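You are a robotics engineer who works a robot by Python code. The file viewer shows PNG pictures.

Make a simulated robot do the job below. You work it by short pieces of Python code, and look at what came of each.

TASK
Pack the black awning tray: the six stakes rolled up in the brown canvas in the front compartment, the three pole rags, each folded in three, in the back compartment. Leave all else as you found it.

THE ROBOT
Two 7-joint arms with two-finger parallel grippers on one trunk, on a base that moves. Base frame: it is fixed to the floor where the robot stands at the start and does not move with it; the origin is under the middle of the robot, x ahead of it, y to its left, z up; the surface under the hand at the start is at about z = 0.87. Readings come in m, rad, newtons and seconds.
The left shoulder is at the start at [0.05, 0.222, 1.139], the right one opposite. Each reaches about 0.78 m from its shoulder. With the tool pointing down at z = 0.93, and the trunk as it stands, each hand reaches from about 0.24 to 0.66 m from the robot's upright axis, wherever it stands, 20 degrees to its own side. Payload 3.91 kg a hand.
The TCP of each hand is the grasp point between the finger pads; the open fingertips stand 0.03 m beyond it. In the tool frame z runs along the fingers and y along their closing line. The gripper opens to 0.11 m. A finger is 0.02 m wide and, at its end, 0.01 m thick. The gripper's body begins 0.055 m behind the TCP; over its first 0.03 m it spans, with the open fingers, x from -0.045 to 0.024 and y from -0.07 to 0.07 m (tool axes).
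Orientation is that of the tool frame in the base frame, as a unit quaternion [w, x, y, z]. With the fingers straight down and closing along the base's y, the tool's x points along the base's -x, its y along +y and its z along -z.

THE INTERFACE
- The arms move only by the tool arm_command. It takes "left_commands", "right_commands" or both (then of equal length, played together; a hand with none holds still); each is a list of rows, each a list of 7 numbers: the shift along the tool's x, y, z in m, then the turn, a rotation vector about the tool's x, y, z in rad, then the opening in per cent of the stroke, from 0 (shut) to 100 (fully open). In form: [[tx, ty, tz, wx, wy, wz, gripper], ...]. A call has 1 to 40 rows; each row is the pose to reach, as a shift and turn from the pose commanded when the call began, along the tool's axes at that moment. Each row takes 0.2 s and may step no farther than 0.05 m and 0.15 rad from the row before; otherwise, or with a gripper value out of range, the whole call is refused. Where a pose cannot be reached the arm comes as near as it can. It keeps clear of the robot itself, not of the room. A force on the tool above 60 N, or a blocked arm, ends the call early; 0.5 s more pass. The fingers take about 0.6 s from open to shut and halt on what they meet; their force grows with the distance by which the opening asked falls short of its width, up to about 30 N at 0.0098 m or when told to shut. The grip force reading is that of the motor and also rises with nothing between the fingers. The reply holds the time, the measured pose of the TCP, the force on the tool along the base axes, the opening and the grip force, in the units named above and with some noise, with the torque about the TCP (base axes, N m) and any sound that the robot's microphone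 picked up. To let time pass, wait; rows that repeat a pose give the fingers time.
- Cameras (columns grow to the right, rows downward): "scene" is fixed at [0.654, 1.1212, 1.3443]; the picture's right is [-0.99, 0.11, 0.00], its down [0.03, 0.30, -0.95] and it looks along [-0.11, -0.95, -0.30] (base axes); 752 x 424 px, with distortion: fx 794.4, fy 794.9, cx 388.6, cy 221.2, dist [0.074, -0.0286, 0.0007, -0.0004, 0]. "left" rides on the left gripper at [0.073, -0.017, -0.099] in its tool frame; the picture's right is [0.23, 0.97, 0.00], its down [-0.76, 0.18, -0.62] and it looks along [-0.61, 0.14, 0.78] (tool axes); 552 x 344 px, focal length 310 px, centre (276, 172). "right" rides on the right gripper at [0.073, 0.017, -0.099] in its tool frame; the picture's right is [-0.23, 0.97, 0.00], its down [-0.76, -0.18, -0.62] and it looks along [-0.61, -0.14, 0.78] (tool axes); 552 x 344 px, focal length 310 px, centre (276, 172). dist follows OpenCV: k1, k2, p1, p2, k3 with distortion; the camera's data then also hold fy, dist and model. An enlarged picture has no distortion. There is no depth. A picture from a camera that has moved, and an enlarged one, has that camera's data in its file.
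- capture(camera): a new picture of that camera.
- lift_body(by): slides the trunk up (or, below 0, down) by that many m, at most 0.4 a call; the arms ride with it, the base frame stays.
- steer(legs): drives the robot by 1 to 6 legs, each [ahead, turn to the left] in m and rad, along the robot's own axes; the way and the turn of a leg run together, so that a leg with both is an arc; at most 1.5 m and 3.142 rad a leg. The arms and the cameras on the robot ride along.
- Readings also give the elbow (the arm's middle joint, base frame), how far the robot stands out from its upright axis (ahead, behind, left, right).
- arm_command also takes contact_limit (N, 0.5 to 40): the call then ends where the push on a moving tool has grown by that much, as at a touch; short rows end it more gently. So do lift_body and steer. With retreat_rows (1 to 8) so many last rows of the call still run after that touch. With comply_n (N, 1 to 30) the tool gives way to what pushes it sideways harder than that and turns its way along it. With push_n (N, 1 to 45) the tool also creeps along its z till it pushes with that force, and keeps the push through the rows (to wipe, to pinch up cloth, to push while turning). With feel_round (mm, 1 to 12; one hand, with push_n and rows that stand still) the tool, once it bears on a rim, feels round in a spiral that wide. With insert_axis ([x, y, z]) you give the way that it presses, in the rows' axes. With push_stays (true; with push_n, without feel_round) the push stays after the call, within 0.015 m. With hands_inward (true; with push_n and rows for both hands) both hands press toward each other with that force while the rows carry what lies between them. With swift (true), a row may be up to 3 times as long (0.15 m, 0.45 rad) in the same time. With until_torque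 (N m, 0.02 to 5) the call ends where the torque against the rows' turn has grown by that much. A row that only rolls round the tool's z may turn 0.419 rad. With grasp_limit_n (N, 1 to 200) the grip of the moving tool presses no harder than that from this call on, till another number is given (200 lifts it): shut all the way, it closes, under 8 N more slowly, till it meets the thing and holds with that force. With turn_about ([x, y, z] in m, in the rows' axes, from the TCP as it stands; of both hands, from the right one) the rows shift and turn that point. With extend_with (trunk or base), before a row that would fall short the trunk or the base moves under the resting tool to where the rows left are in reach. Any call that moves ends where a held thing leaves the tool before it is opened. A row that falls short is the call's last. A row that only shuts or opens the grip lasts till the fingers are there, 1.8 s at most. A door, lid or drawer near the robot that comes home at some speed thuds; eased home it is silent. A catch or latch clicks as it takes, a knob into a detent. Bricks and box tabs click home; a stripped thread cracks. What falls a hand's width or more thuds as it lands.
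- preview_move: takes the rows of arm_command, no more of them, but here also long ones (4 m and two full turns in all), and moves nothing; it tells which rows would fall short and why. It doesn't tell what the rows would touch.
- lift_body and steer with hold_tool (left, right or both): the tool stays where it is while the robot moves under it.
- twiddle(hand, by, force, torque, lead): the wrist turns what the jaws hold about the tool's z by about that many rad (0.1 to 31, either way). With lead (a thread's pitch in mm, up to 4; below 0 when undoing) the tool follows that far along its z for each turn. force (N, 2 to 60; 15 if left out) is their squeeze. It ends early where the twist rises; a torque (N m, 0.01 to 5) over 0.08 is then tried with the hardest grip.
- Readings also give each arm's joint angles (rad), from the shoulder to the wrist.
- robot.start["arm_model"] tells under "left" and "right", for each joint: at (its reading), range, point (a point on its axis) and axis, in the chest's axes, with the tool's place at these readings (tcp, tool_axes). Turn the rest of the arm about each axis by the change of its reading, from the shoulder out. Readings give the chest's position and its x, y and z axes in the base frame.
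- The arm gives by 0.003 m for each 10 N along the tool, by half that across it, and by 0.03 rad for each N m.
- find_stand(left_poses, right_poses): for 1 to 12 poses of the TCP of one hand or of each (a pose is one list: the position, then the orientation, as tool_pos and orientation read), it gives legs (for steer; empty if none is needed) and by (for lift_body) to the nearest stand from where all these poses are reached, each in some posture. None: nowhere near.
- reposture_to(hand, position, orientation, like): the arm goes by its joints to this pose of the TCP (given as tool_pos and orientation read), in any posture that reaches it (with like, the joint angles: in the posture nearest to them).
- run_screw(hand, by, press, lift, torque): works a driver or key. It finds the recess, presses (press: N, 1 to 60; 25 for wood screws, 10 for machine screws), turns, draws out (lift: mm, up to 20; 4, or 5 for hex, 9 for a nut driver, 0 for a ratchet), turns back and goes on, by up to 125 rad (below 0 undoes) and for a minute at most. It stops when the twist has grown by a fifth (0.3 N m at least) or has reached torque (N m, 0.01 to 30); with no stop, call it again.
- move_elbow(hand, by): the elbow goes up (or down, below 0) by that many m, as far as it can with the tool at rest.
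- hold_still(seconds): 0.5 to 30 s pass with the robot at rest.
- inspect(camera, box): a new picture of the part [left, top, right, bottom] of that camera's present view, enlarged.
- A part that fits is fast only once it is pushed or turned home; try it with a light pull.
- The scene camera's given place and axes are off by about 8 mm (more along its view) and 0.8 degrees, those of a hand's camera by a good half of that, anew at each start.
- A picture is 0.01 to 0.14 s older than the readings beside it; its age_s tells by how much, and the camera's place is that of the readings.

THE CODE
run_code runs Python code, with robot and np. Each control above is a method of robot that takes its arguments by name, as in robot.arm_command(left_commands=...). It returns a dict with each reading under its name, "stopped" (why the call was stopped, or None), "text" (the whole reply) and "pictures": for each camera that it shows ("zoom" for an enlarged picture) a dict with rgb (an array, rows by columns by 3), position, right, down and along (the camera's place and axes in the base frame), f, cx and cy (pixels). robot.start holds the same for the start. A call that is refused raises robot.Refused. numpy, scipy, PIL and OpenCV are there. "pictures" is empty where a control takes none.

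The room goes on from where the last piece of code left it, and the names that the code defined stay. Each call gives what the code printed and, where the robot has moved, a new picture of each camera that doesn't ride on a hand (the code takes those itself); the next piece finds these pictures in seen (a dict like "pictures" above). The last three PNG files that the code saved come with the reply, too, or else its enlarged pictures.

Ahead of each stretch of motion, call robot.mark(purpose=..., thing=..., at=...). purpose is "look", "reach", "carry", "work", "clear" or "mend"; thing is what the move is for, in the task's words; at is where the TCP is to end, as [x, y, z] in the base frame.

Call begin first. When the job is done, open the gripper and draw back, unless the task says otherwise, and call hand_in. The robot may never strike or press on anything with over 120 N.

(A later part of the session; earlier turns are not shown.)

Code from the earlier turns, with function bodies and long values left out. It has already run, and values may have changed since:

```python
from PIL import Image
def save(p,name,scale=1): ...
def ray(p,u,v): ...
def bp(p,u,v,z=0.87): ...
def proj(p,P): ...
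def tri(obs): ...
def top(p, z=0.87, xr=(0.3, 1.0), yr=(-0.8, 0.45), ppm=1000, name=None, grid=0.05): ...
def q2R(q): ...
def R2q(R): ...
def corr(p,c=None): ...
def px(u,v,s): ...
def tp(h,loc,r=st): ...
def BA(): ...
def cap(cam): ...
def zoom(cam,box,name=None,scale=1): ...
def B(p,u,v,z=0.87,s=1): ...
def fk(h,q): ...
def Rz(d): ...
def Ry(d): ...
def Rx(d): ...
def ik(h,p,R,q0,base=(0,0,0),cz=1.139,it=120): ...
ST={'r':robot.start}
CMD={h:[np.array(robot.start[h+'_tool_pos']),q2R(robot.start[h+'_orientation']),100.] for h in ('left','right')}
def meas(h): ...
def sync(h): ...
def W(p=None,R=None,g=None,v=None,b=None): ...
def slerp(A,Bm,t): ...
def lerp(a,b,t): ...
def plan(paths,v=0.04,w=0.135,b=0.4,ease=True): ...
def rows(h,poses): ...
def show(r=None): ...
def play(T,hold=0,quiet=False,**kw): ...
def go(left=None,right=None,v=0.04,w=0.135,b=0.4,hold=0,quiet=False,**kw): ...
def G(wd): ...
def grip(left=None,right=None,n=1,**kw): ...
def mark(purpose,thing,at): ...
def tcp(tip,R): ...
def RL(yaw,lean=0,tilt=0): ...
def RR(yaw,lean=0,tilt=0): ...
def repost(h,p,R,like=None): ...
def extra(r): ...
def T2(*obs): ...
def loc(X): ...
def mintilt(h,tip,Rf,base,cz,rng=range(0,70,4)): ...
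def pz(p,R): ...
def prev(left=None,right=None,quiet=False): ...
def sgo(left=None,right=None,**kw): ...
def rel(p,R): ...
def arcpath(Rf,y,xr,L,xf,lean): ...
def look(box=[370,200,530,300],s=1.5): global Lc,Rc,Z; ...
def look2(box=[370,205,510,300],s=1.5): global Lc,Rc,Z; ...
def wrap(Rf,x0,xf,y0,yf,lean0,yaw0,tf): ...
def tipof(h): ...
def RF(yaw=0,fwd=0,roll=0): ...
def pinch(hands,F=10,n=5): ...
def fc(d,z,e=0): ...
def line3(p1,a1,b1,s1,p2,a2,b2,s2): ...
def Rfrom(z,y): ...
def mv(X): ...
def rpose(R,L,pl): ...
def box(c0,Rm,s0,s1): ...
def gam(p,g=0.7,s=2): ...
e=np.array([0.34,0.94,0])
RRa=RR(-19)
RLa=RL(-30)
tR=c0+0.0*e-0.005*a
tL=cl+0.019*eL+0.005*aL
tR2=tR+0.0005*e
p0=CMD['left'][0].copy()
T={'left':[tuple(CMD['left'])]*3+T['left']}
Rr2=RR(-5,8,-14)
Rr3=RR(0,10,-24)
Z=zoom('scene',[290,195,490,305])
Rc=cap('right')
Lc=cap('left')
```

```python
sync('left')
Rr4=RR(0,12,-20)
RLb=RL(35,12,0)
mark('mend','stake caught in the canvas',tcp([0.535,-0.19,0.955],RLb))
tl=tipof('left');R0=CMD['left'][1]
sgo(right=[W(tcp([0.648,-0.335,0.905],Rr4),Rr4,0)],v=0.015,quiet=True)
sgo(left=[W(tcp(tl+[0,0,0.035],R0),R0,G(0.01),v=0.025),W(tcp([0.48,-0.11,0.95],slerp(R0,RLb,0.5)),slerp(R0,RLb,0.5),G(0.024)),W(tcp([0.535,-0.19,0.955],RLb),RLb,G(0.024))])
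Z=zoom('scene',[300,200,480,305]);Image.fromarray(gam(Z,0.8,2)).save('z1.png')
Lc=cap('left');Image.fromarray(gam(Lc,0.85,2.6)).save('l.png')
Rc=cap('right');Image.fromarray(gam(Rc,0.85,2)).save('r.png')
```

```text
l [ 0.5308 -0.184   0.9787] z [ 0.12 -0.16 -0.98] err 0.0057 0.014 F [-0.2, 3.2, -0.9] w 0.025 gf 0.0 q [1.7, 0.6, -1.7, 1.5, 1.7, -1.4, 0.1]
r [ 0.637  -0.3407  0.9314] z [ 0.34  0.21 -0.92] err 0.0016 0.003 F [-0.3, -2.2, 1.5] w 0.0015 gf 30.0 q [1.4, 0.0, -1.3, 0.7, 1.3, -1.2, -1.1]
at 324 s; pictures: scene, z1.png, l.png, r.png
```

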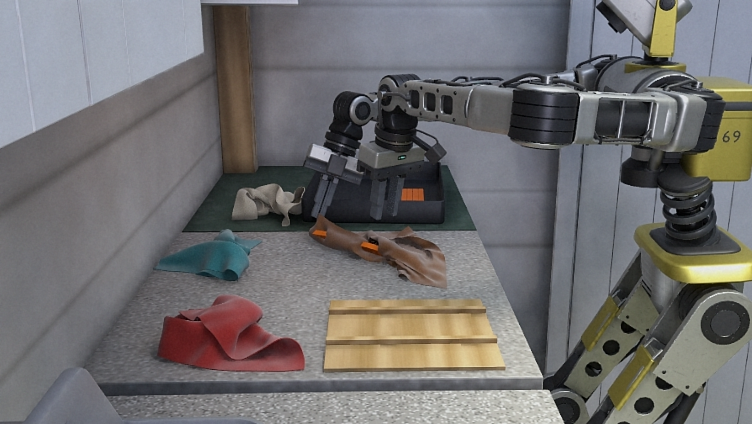

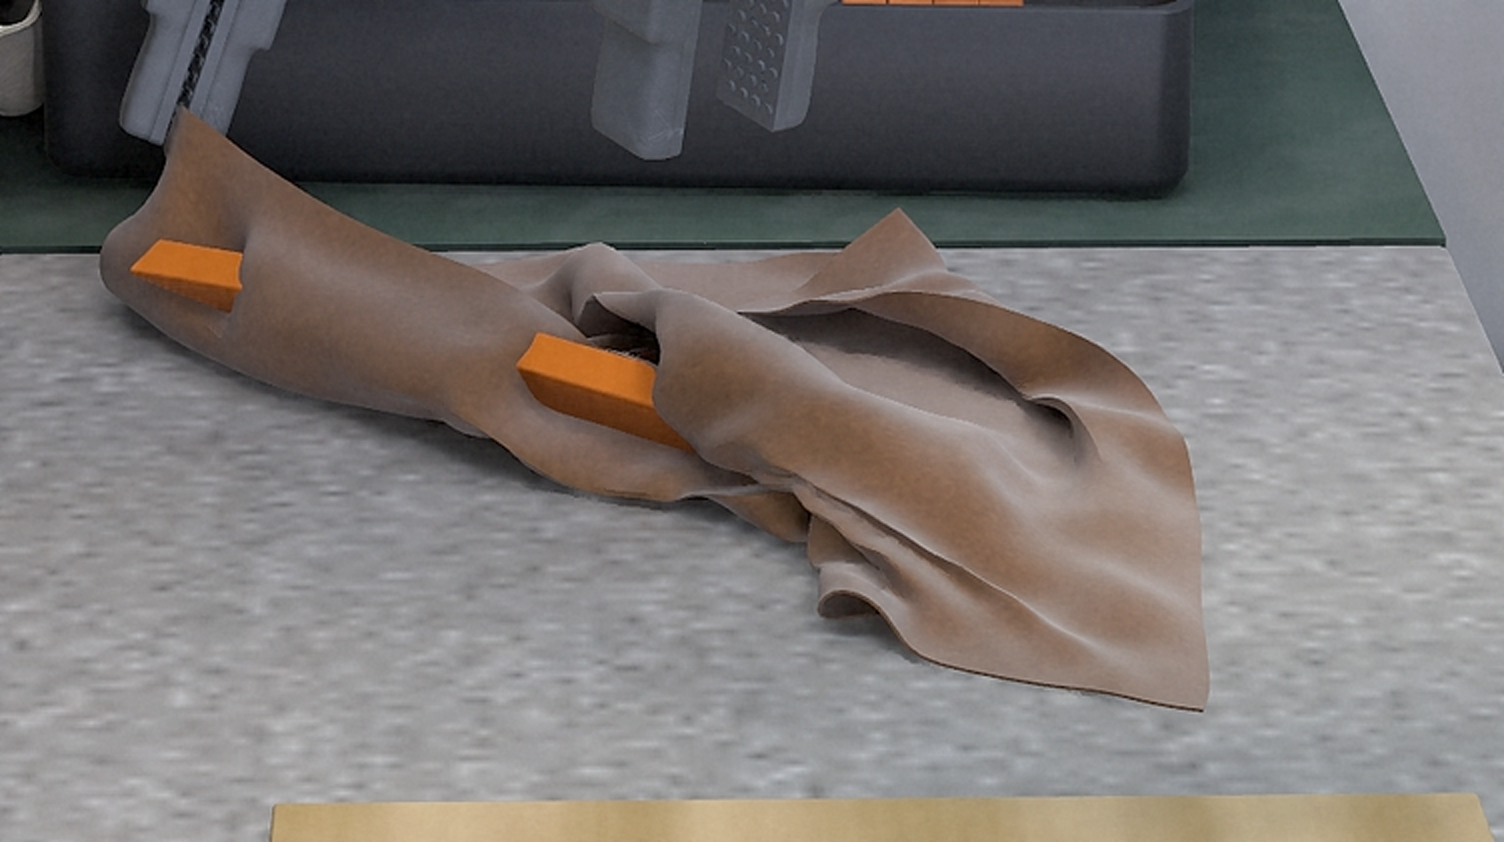

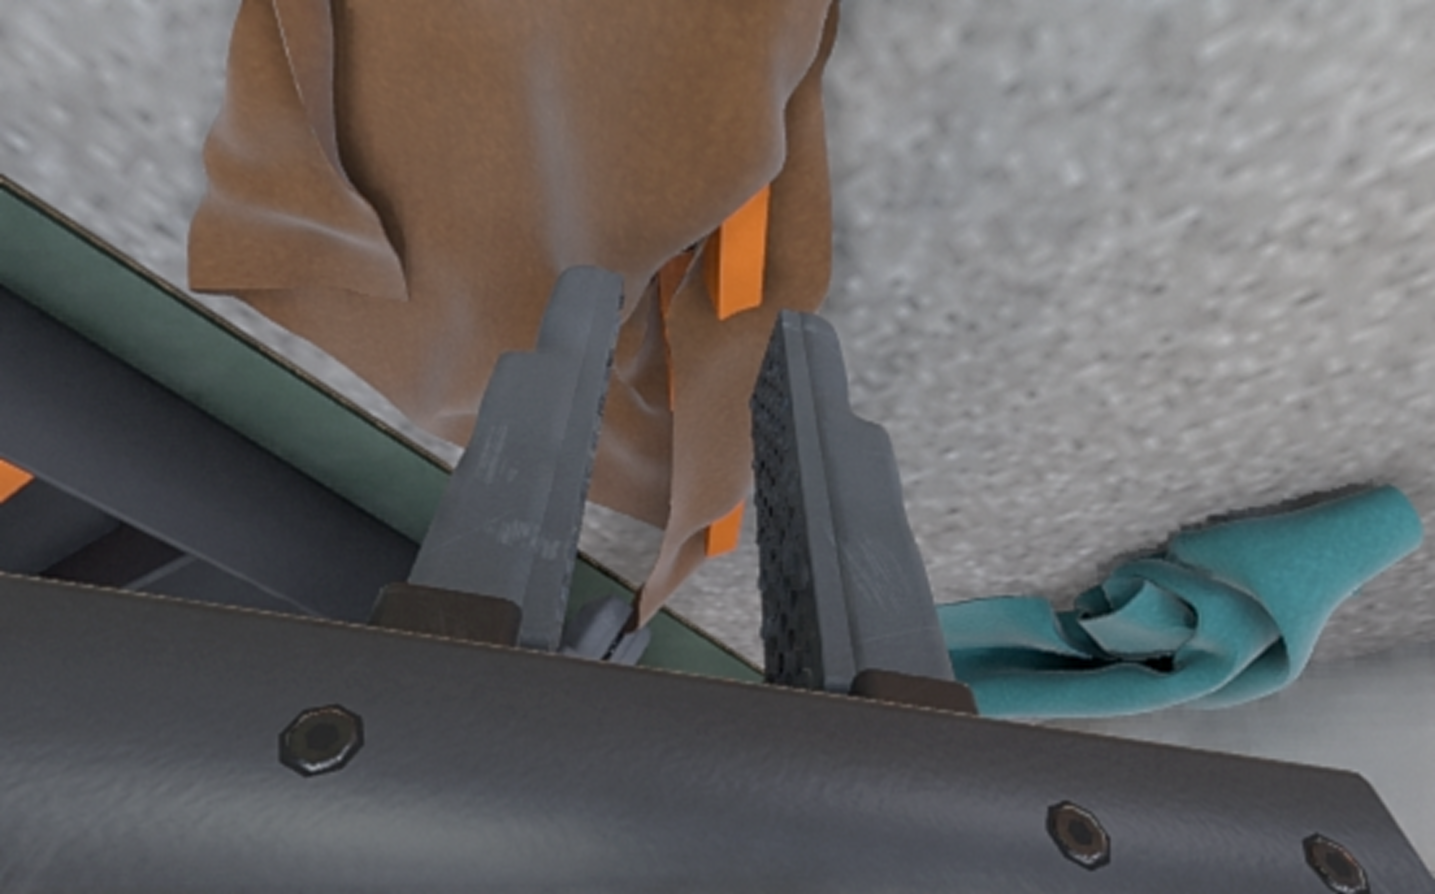

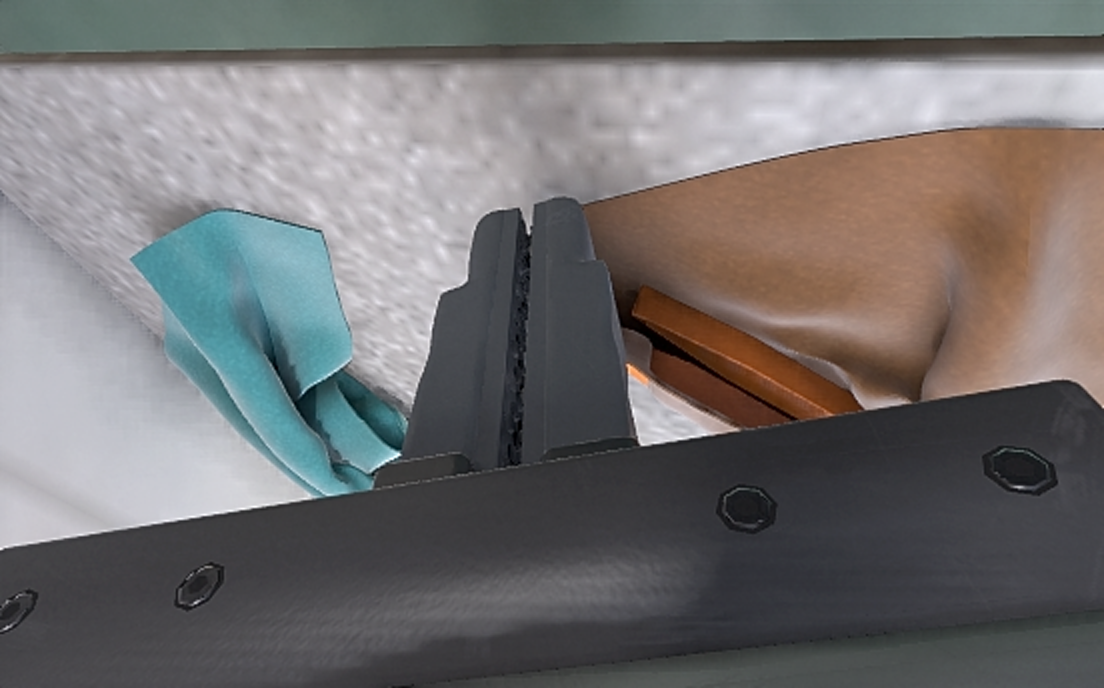

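```python
sync('left')
Lz=zoom('left',[215,45,355,133]);Image.fromarray(gam(Lz,0.8,2.6)).save('l.png')
Z2=zoom('scene',[345,225,415,275]);Image.fromarray(gam(Z2,0.7,2)).save('z1.png')
print('win top inner',T2((Z,537,334,2),(Lc,720,319,2.6)))
print('win top outer',T2((Z,517,367,2),(Lc,761,306,2.6)))
print('tip a',T2((Z,160,241,2),(Lc,708,556,2.6)),'tip b',T2((Z,131,272,2),(Lc,735,550,2.6)))
print('edge',line3(Lc,(761,306),(769,188),2.6,Z,(517,367),(650,407),2))
print('B tip',B(Rc,637,305,0.882,2),B(Rc,845,400,0.886,2))
```

```text
win top inner (array([ 0.5665, -0.2154,  0.8926]), array([0.0011, 0.0011]))
win top outer (array([ 0.572 , -0.2064,  0.8884]), array([0.0017, 0.0017]))
tip a (array([ 0.6484, -0.2928,  0.8919]), array([0.0012, 0.0012])) tip b (array([ 0.6556, -0.2863,  0.8874]), array([0.002, 0.002]))
edge [[ 0.5741 -0.2075  0.8881]
 [ 0.5492 -0.1849  0.8867]]
B tip [ 0.6356 -0.2901  0.882 ] [ 0.5762 -0.2594  0.886 ]
at 324 s; pictures: l.png, z1.png
```

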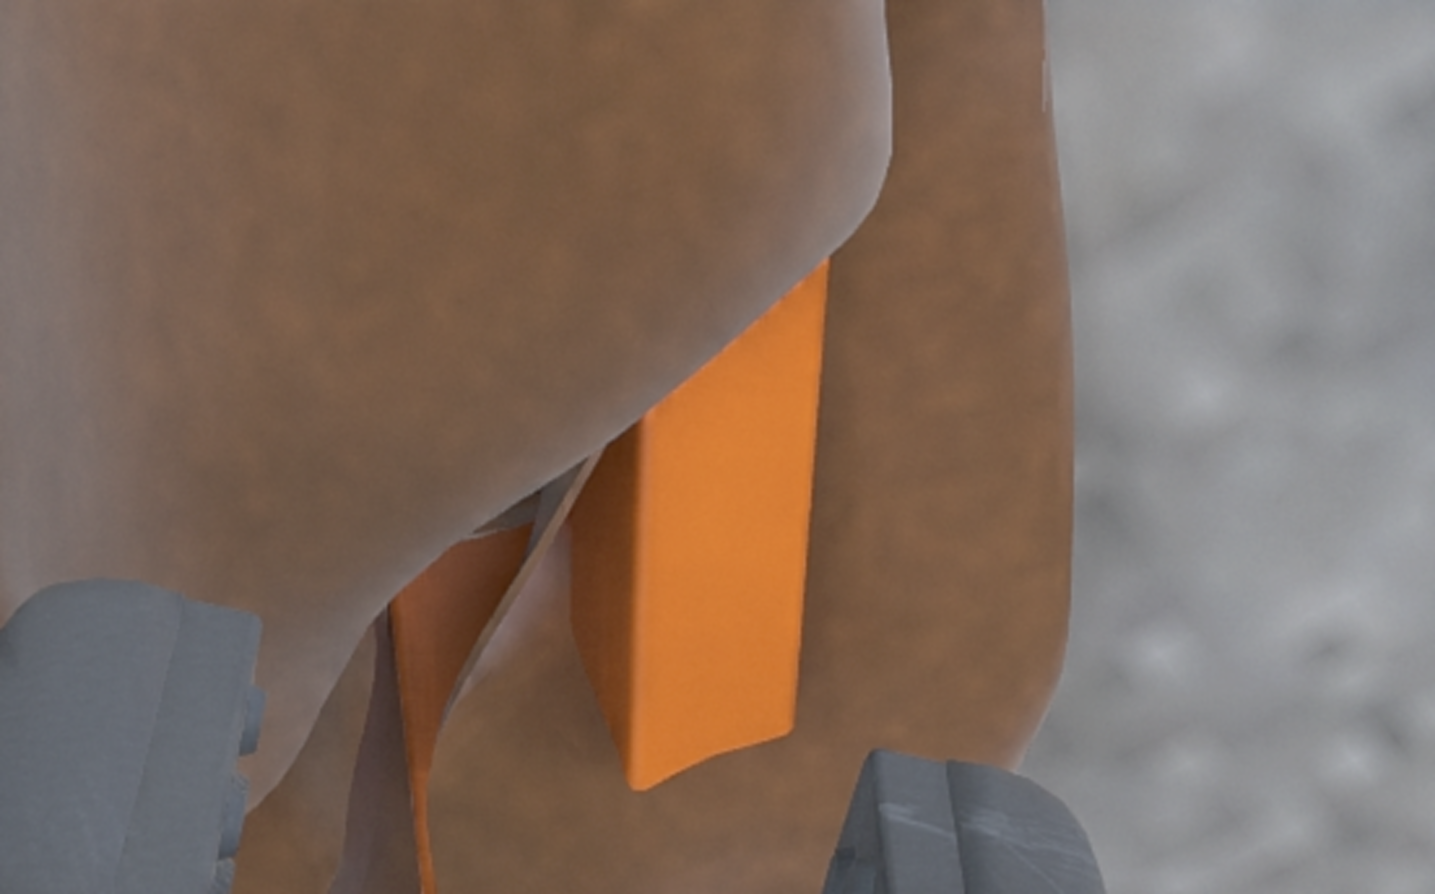

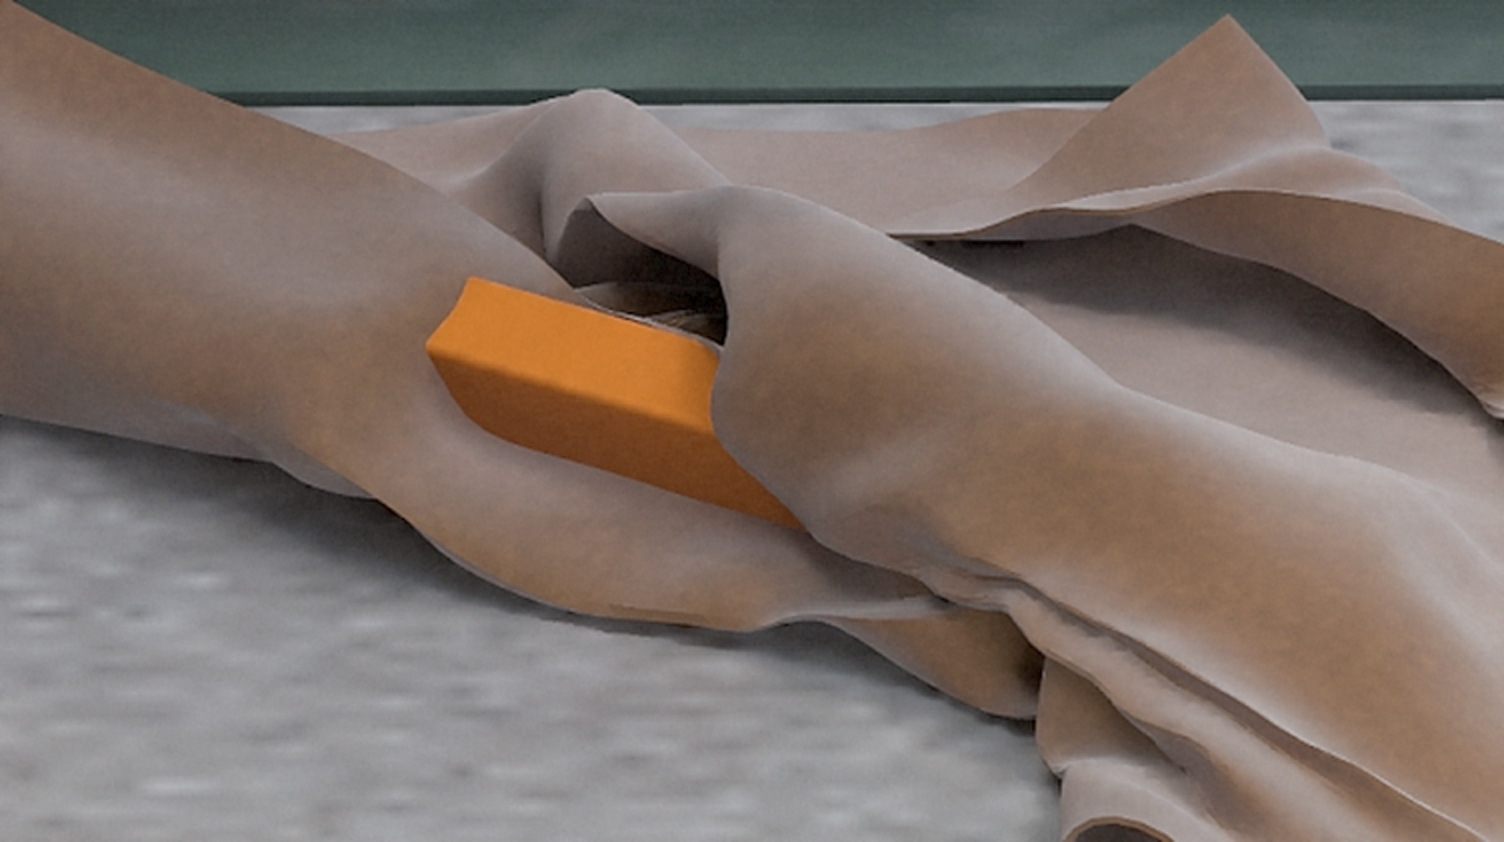

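```python
dA=np.array([-0.738,0.673,-0.042]);dA/=np.linalg.norm(dA)
nA=np.array([0.26,0.27,0.927]);nA-=dA*(nA@dA);nA/=np.linalg.norm(nA)
zA=-(nA+0.08*dA);zA/=np.linalg.norm(zA)
RA=Rfrom(zA,np.cross(zA,dA));print(np.round(RA,2))
topA=np.array([0.5698,-0.2112,0.8904])+0.0135*dA
tipA=topA-0.0075*nA
mark('mend','stake caught in the canvas',tcp(tipA,RA))
sgo(left=[W(tcp(tipA-0.04*zA,RA),RA,G(0.019)),W(tcp(tipA-0.016*zA,RA),RA,v=0.012)],v=0.025)
Lz=zoom('left',[205,60,345,148]);Image.fromarray(gam(Lz,0.8,2)).save('l.png')
pm,Rm=meas('left')
for y in (-0.006,0.006):
  for x in (-0.01,0.01):
    P=pm+Rm@np.array([x,y,0.03+0.0085]);print(x,y,np.round(proj(corr(Lz),P)*2))
Z2=zoom('scene',[345,225,415,275]);Image.fromarray(gam(Z2,0.7,2)).save('z1.png')
```

```text
[[-0.75  0.64 -0.16]
 [ 0.65  0.67 -0.36]
 [-0.12 -0.37 -0.92]]
l [ 0.565  -0.1885  0.9241] z [-0.17 -0.36 -0.92] err 0.0014 0.008 F [-0.4, 0.8, 3.0] w 0.019 gf 0.1 q [1.5, 0.5, -1.6, 1.0, 1.9, -1.4, -0.1]
r [ 0.637  -0.3406  0.9307] z [ 0.34  0.21 -0.92] err 0.0022 0.003 F [-1.2, -1.6, 0.9] w 0.0015 gf 30.0 q [1.4, 0.0, -1.3, 0.7, 1.3, -1.2, -1.1]
-0.01 -0.006 [375. 605.]
0.01 -0.006 [440. 315.]
-0.01 0.006 [562. 642.]
0.01 0.006 [643. 359.]
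at 326 s; pictures: scene, l.png, z1.png
```

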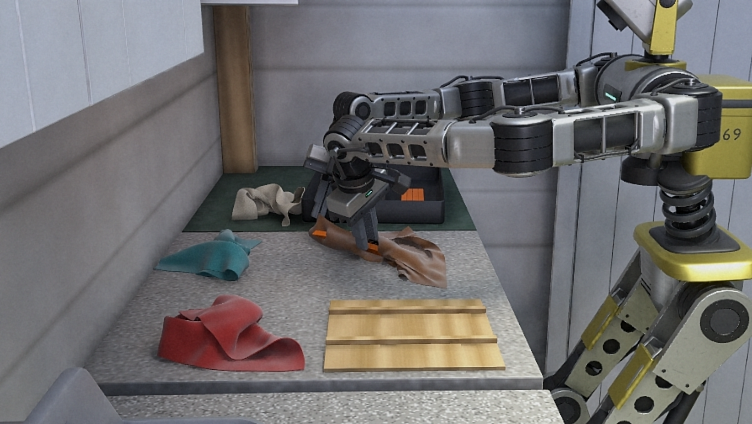

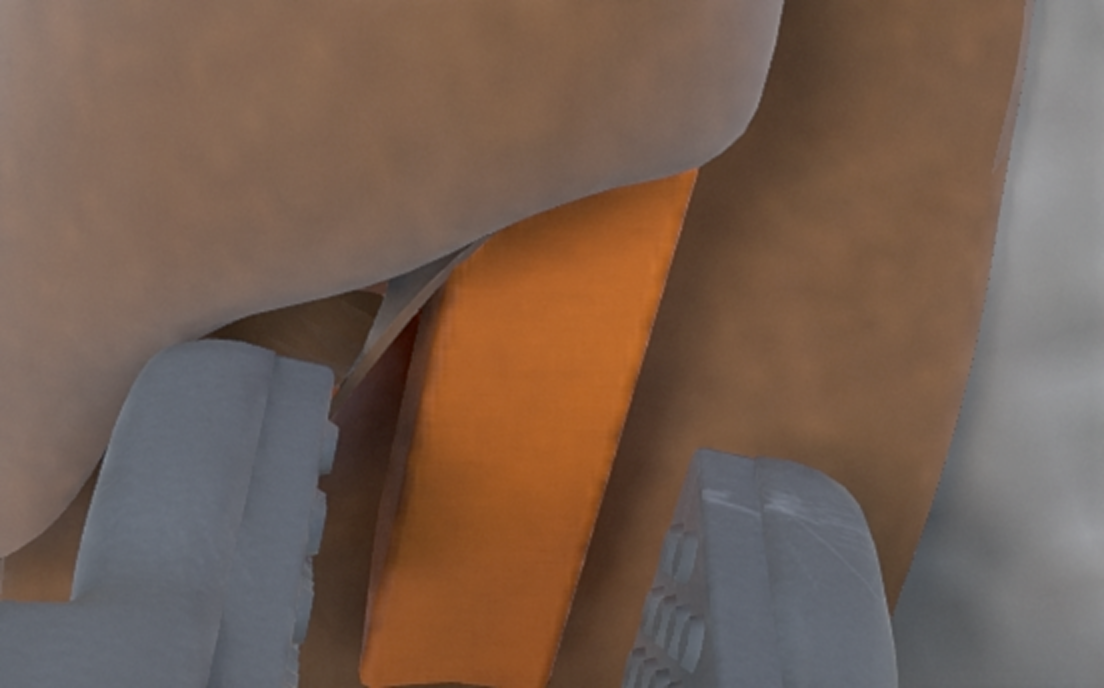

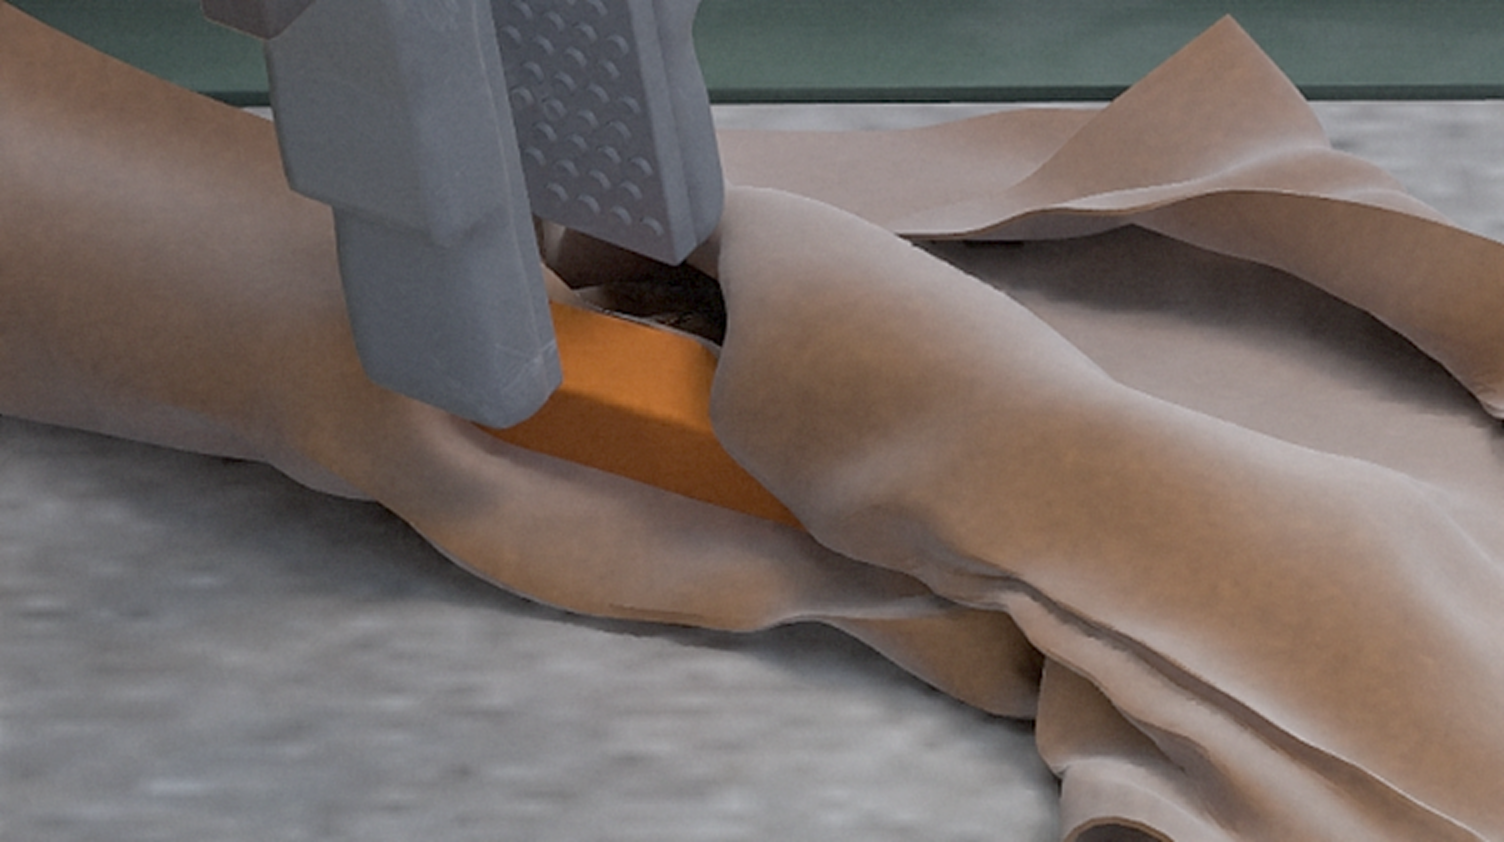

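```python
tipA2=tipA-0.003*dA+0.0007*zA
sgo(left=[W(tcp(tipA2,RA),RA)],v=0.007,quiet=True,contact_limit=8)
grip(left=0)
Lz=zoom('left',[205,75,345,163]);Image.fromarray(gam(Lz,0.8,2)).save('l.png')
Z2=zoom('scene',[305,205,435,280]);Image.fromarray(gam(Z2,0.7,2)).save('z1.png')
```

```text
l [ 0.5649 -0.1956  0.9097] z [-0.17 -0.36 -0.92] err 0.0005 0.005 F [-1.0, 1.8, 1.0] w 0.0115 gf 30.1 q [1.5, 0.5, -1.6, 1.0, 1.9, -1.4, -0.1]
r [ 0.637  -0.3406  0.9313] z [ 0.34  0.21 -0.92] err 0.0017 0.003 F [-0.9, -1.9, 0.7] w 0.0015 gf 29.4 q [1.4, 0.0, -1.3, 0.7, 1.3, -1.2, -1.1]
at 331 s; pictures: scene, l.png, z1.png
```

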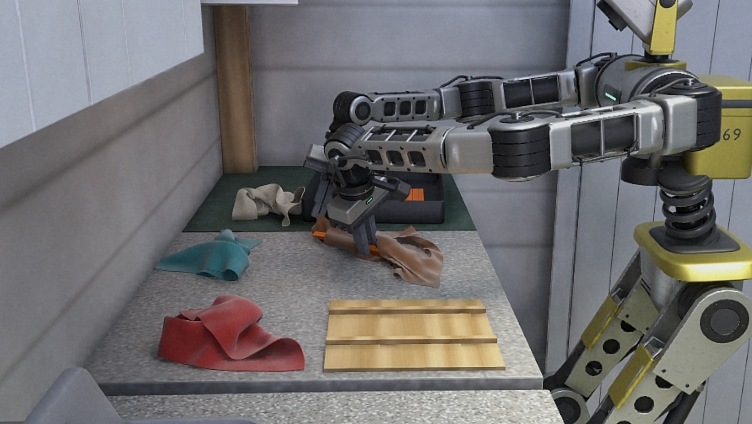

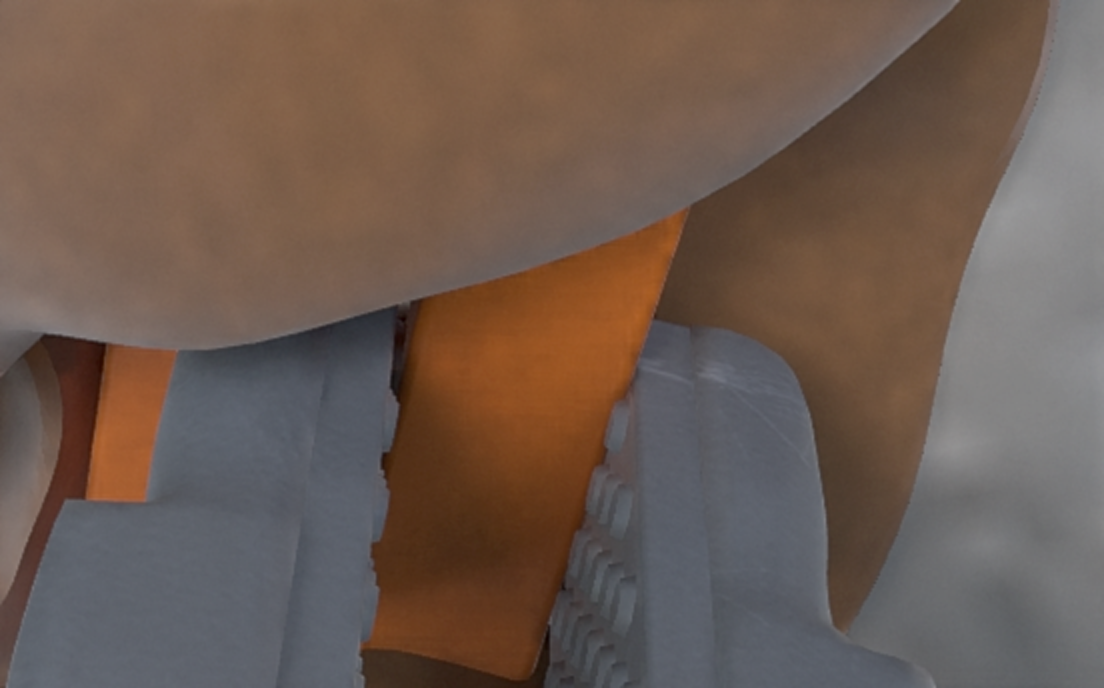

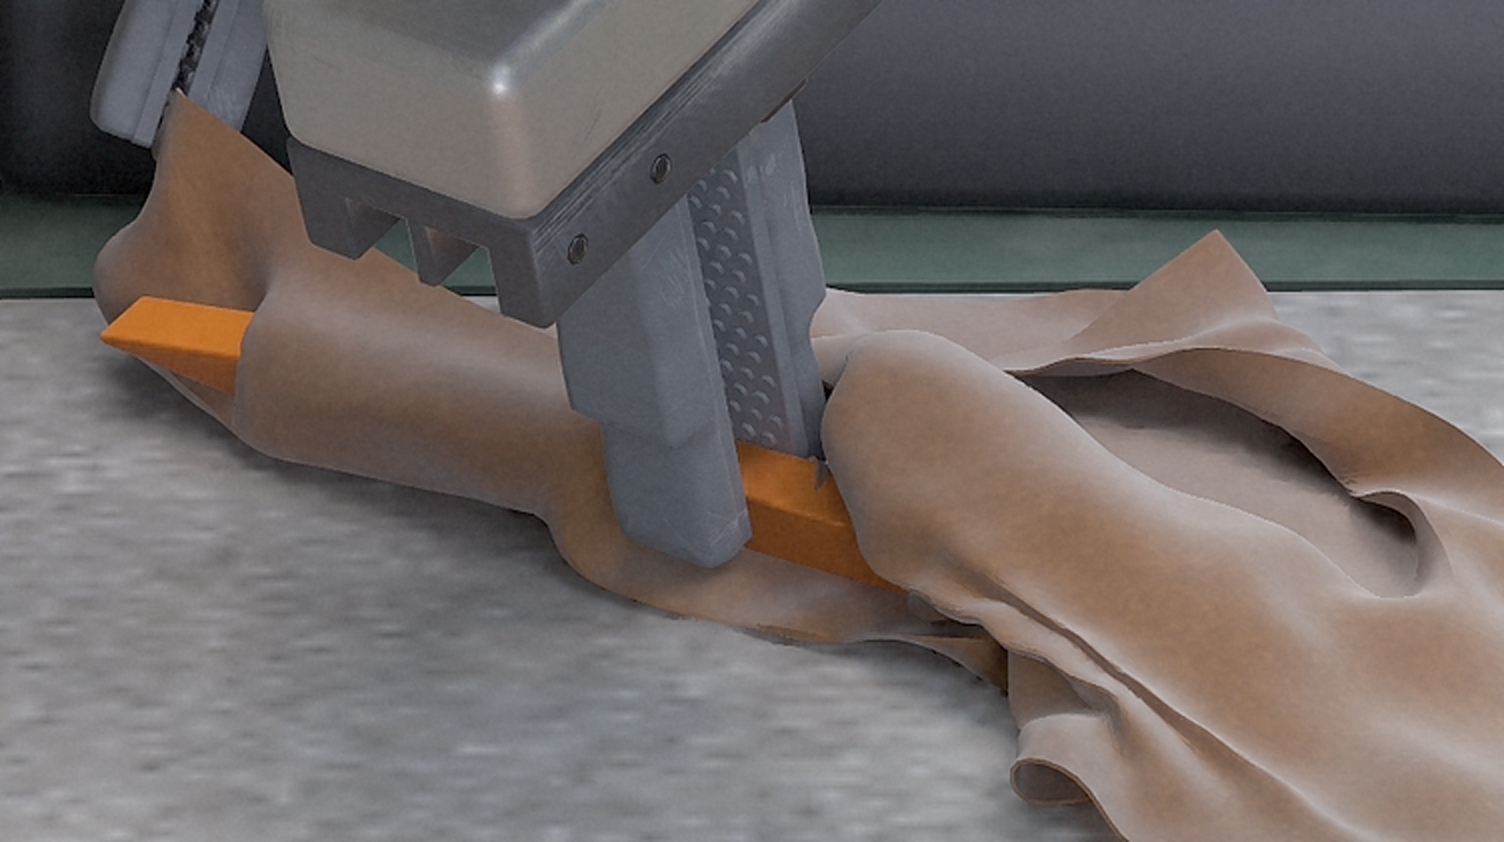

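```python
gT=RA.T@(topA-0.003*dA-0.006*nA-tcp(tipA2,RA))   # grip point on the stake's axis, tool frame
dTl=RA.T@dA;print(gT,dTl)
def lpose(Gp,az,pitch=0,roll=0):
    # az: heading of the tip; pitch>0: tip up; roll>0: wrist to the stake's +x side
    R=Rz(az+90)@Rx(-pitch)@Ry(roll)@RL(0,4.6,0)
    return np.array(Gp)-R@gT,R
p1,R1=lpose([0.558,-0.203,0.905],-46,2,12)
p2,R2=lpose([0.553,-0.195,0.933],-60,3,3)
Rr5=RR(0,18,-18)
mark('mend','stake caught in the canvas',p2)
sgo(left=[W(p1,R1,0),W(p2,R2,0)],right=[W(tcp([0.652,-0.332,0.89],slerp(Rr4,Rr5,0.5)),slerp(Rr4,Rr5,0.5),0),W(tcp([0.657,-0.328,0.881],Rr5),Rr5,0)],v=0.005,w=0.04,contact_limit=10,hold=1)
Z=zoom('scene',[290,185,480,300]);Image.fromarray(gam(Z,0.8,2)).save('z1.png')
Rc=cap('right');Lc=cap('left');Image.fromarray(np.hstack([Lc['rgb'],Rc['rgb']])).resize((1656,516),Image.LANCZOS).save('lr.png')
```

```text
[-1.19617833e-04  3.27466167e-17  2.78047771e-02] [ 9.96815279e-01  6.67350346e-18 -7.97452223e-02]
>> stopped in row 13 (left hand): the force on the tool changed by as much as was asked; the commanded pose now lies on the row's line, as far along as the tool got
STOP stopped in row 13 (left hand): the force on the tool changed by as much as was asked; the commanded pose now lies on the row's line, as far along as the tool got
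l [ 0.5555 -0.1933  0.9521] z [-0.   -0.15 -0.99] err 0.0000 0.000 F [2.7, -0.9, -2.7] w 0.0112 gf 29.6 q [1.7, 0.5, -1.7, 1.3, 1.8, -1.4, -0.1]
r [ 0.6442 -0.3337  0.9106] z [ 0.29  0.31 -0.9 ] err 0.0000 0.000 F [-1.9, 0.7, 2.3] w 0.0015 gf 30.8 q [1.4, -0.0, -1.2, 0.5, 1.4, -1.2, -1.2]
at 338 s; pictures: scene, z1.png, lr.png
```

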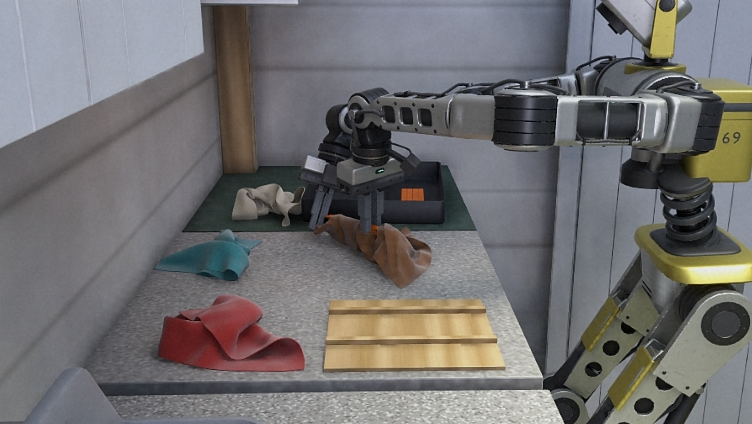

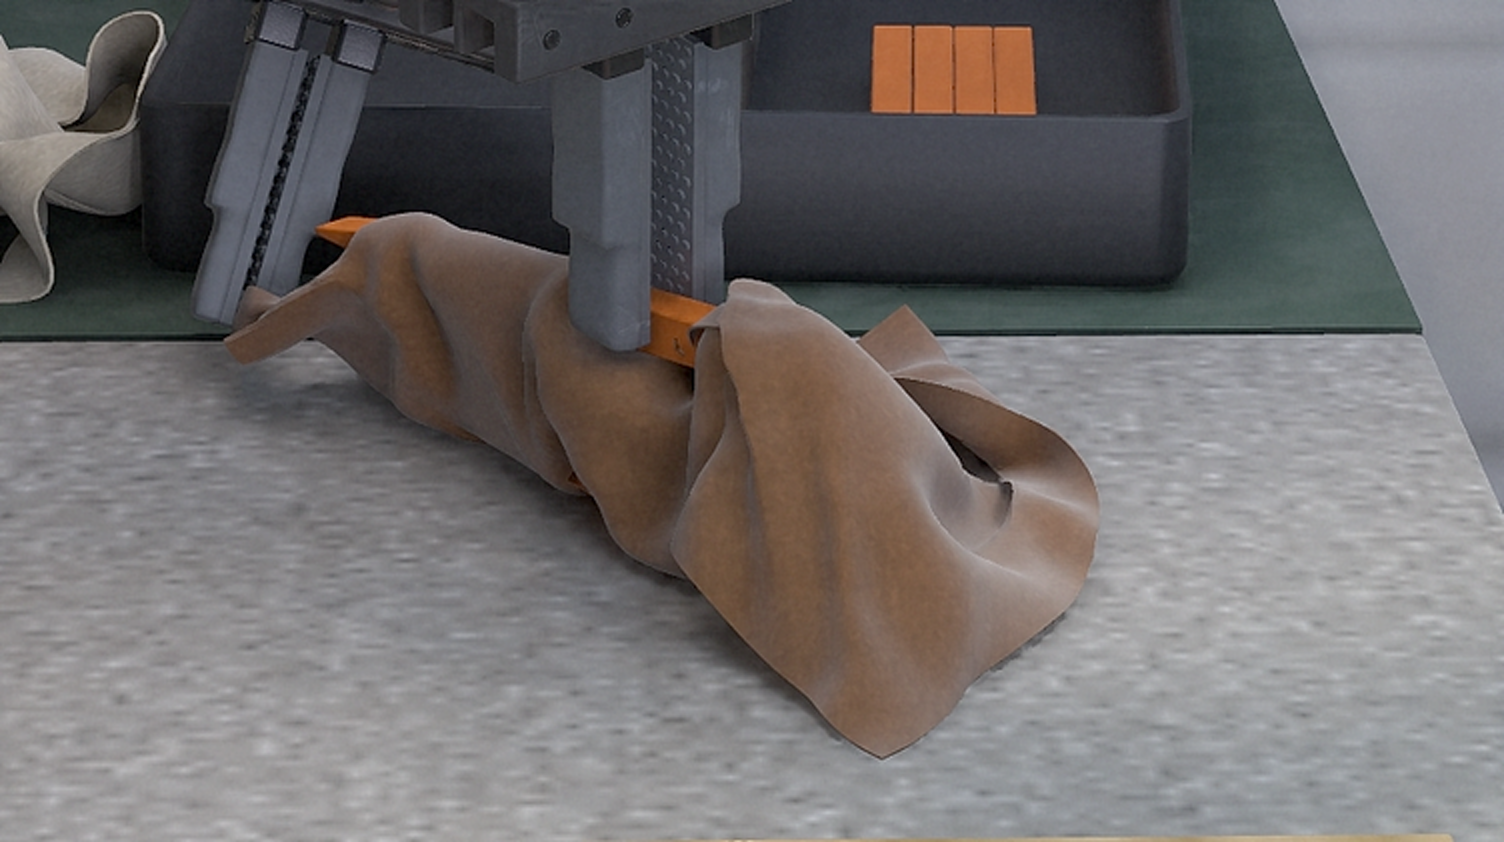

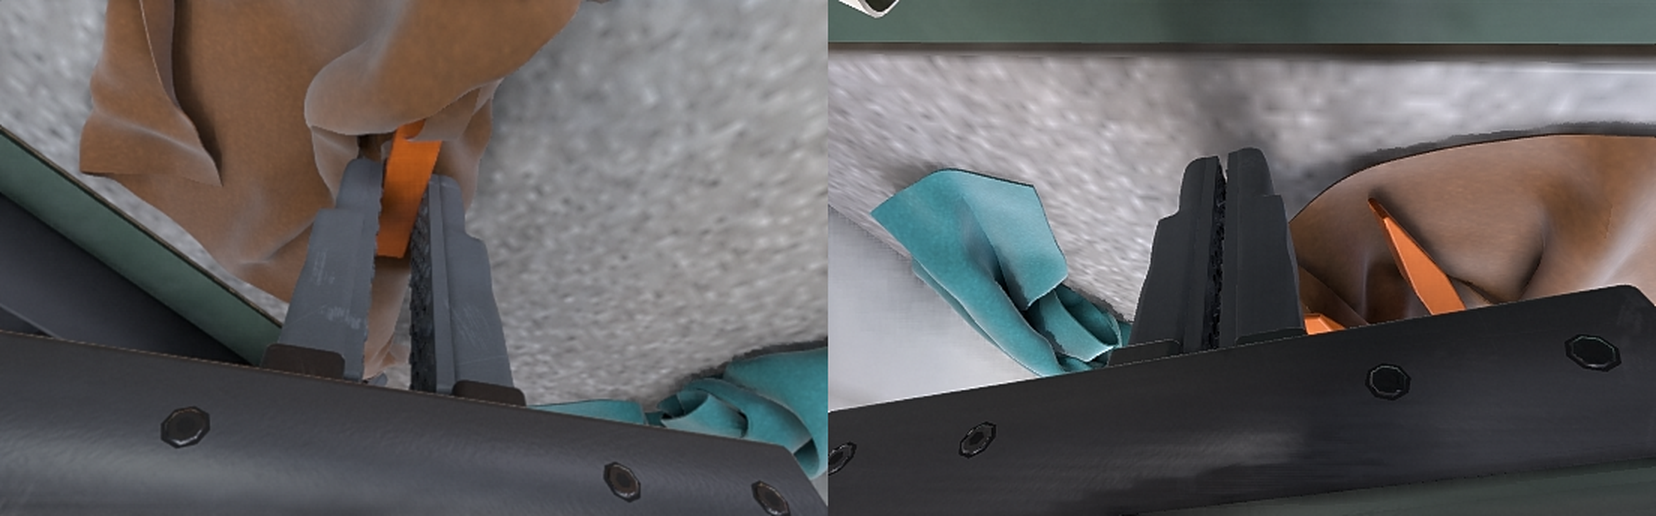

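```python
Za=zoom('scene',[295,205,375,255]);Zb=zoom('scene',[355,215,435,265])
Image.fromarray(gam(Za,0.7,2)).save('z1.png');Image.fromarray(gam(Zb,0.7,2)).save('z2.png')
Lz=zoom('left',[180,30,380,270]);Rz_=zoom('right',[290,110,470,230])
Image.fromarray(np.hstack([gam(Lz,0.7,2)[:,250:850],gam(Rz_,0.7,2)])).save('lr.png')
print(ST['r']['left_moment'],tipof('left'),tipof('right'))
```

```text
[-0.04, 0.21, 0.03] [ 0.55540637 -0.19792649  0.92245904] [ 0.65297145 -0.32441797  0.88345399]
at 346 s; pictures: z1.png, z2.png, lr.png
```

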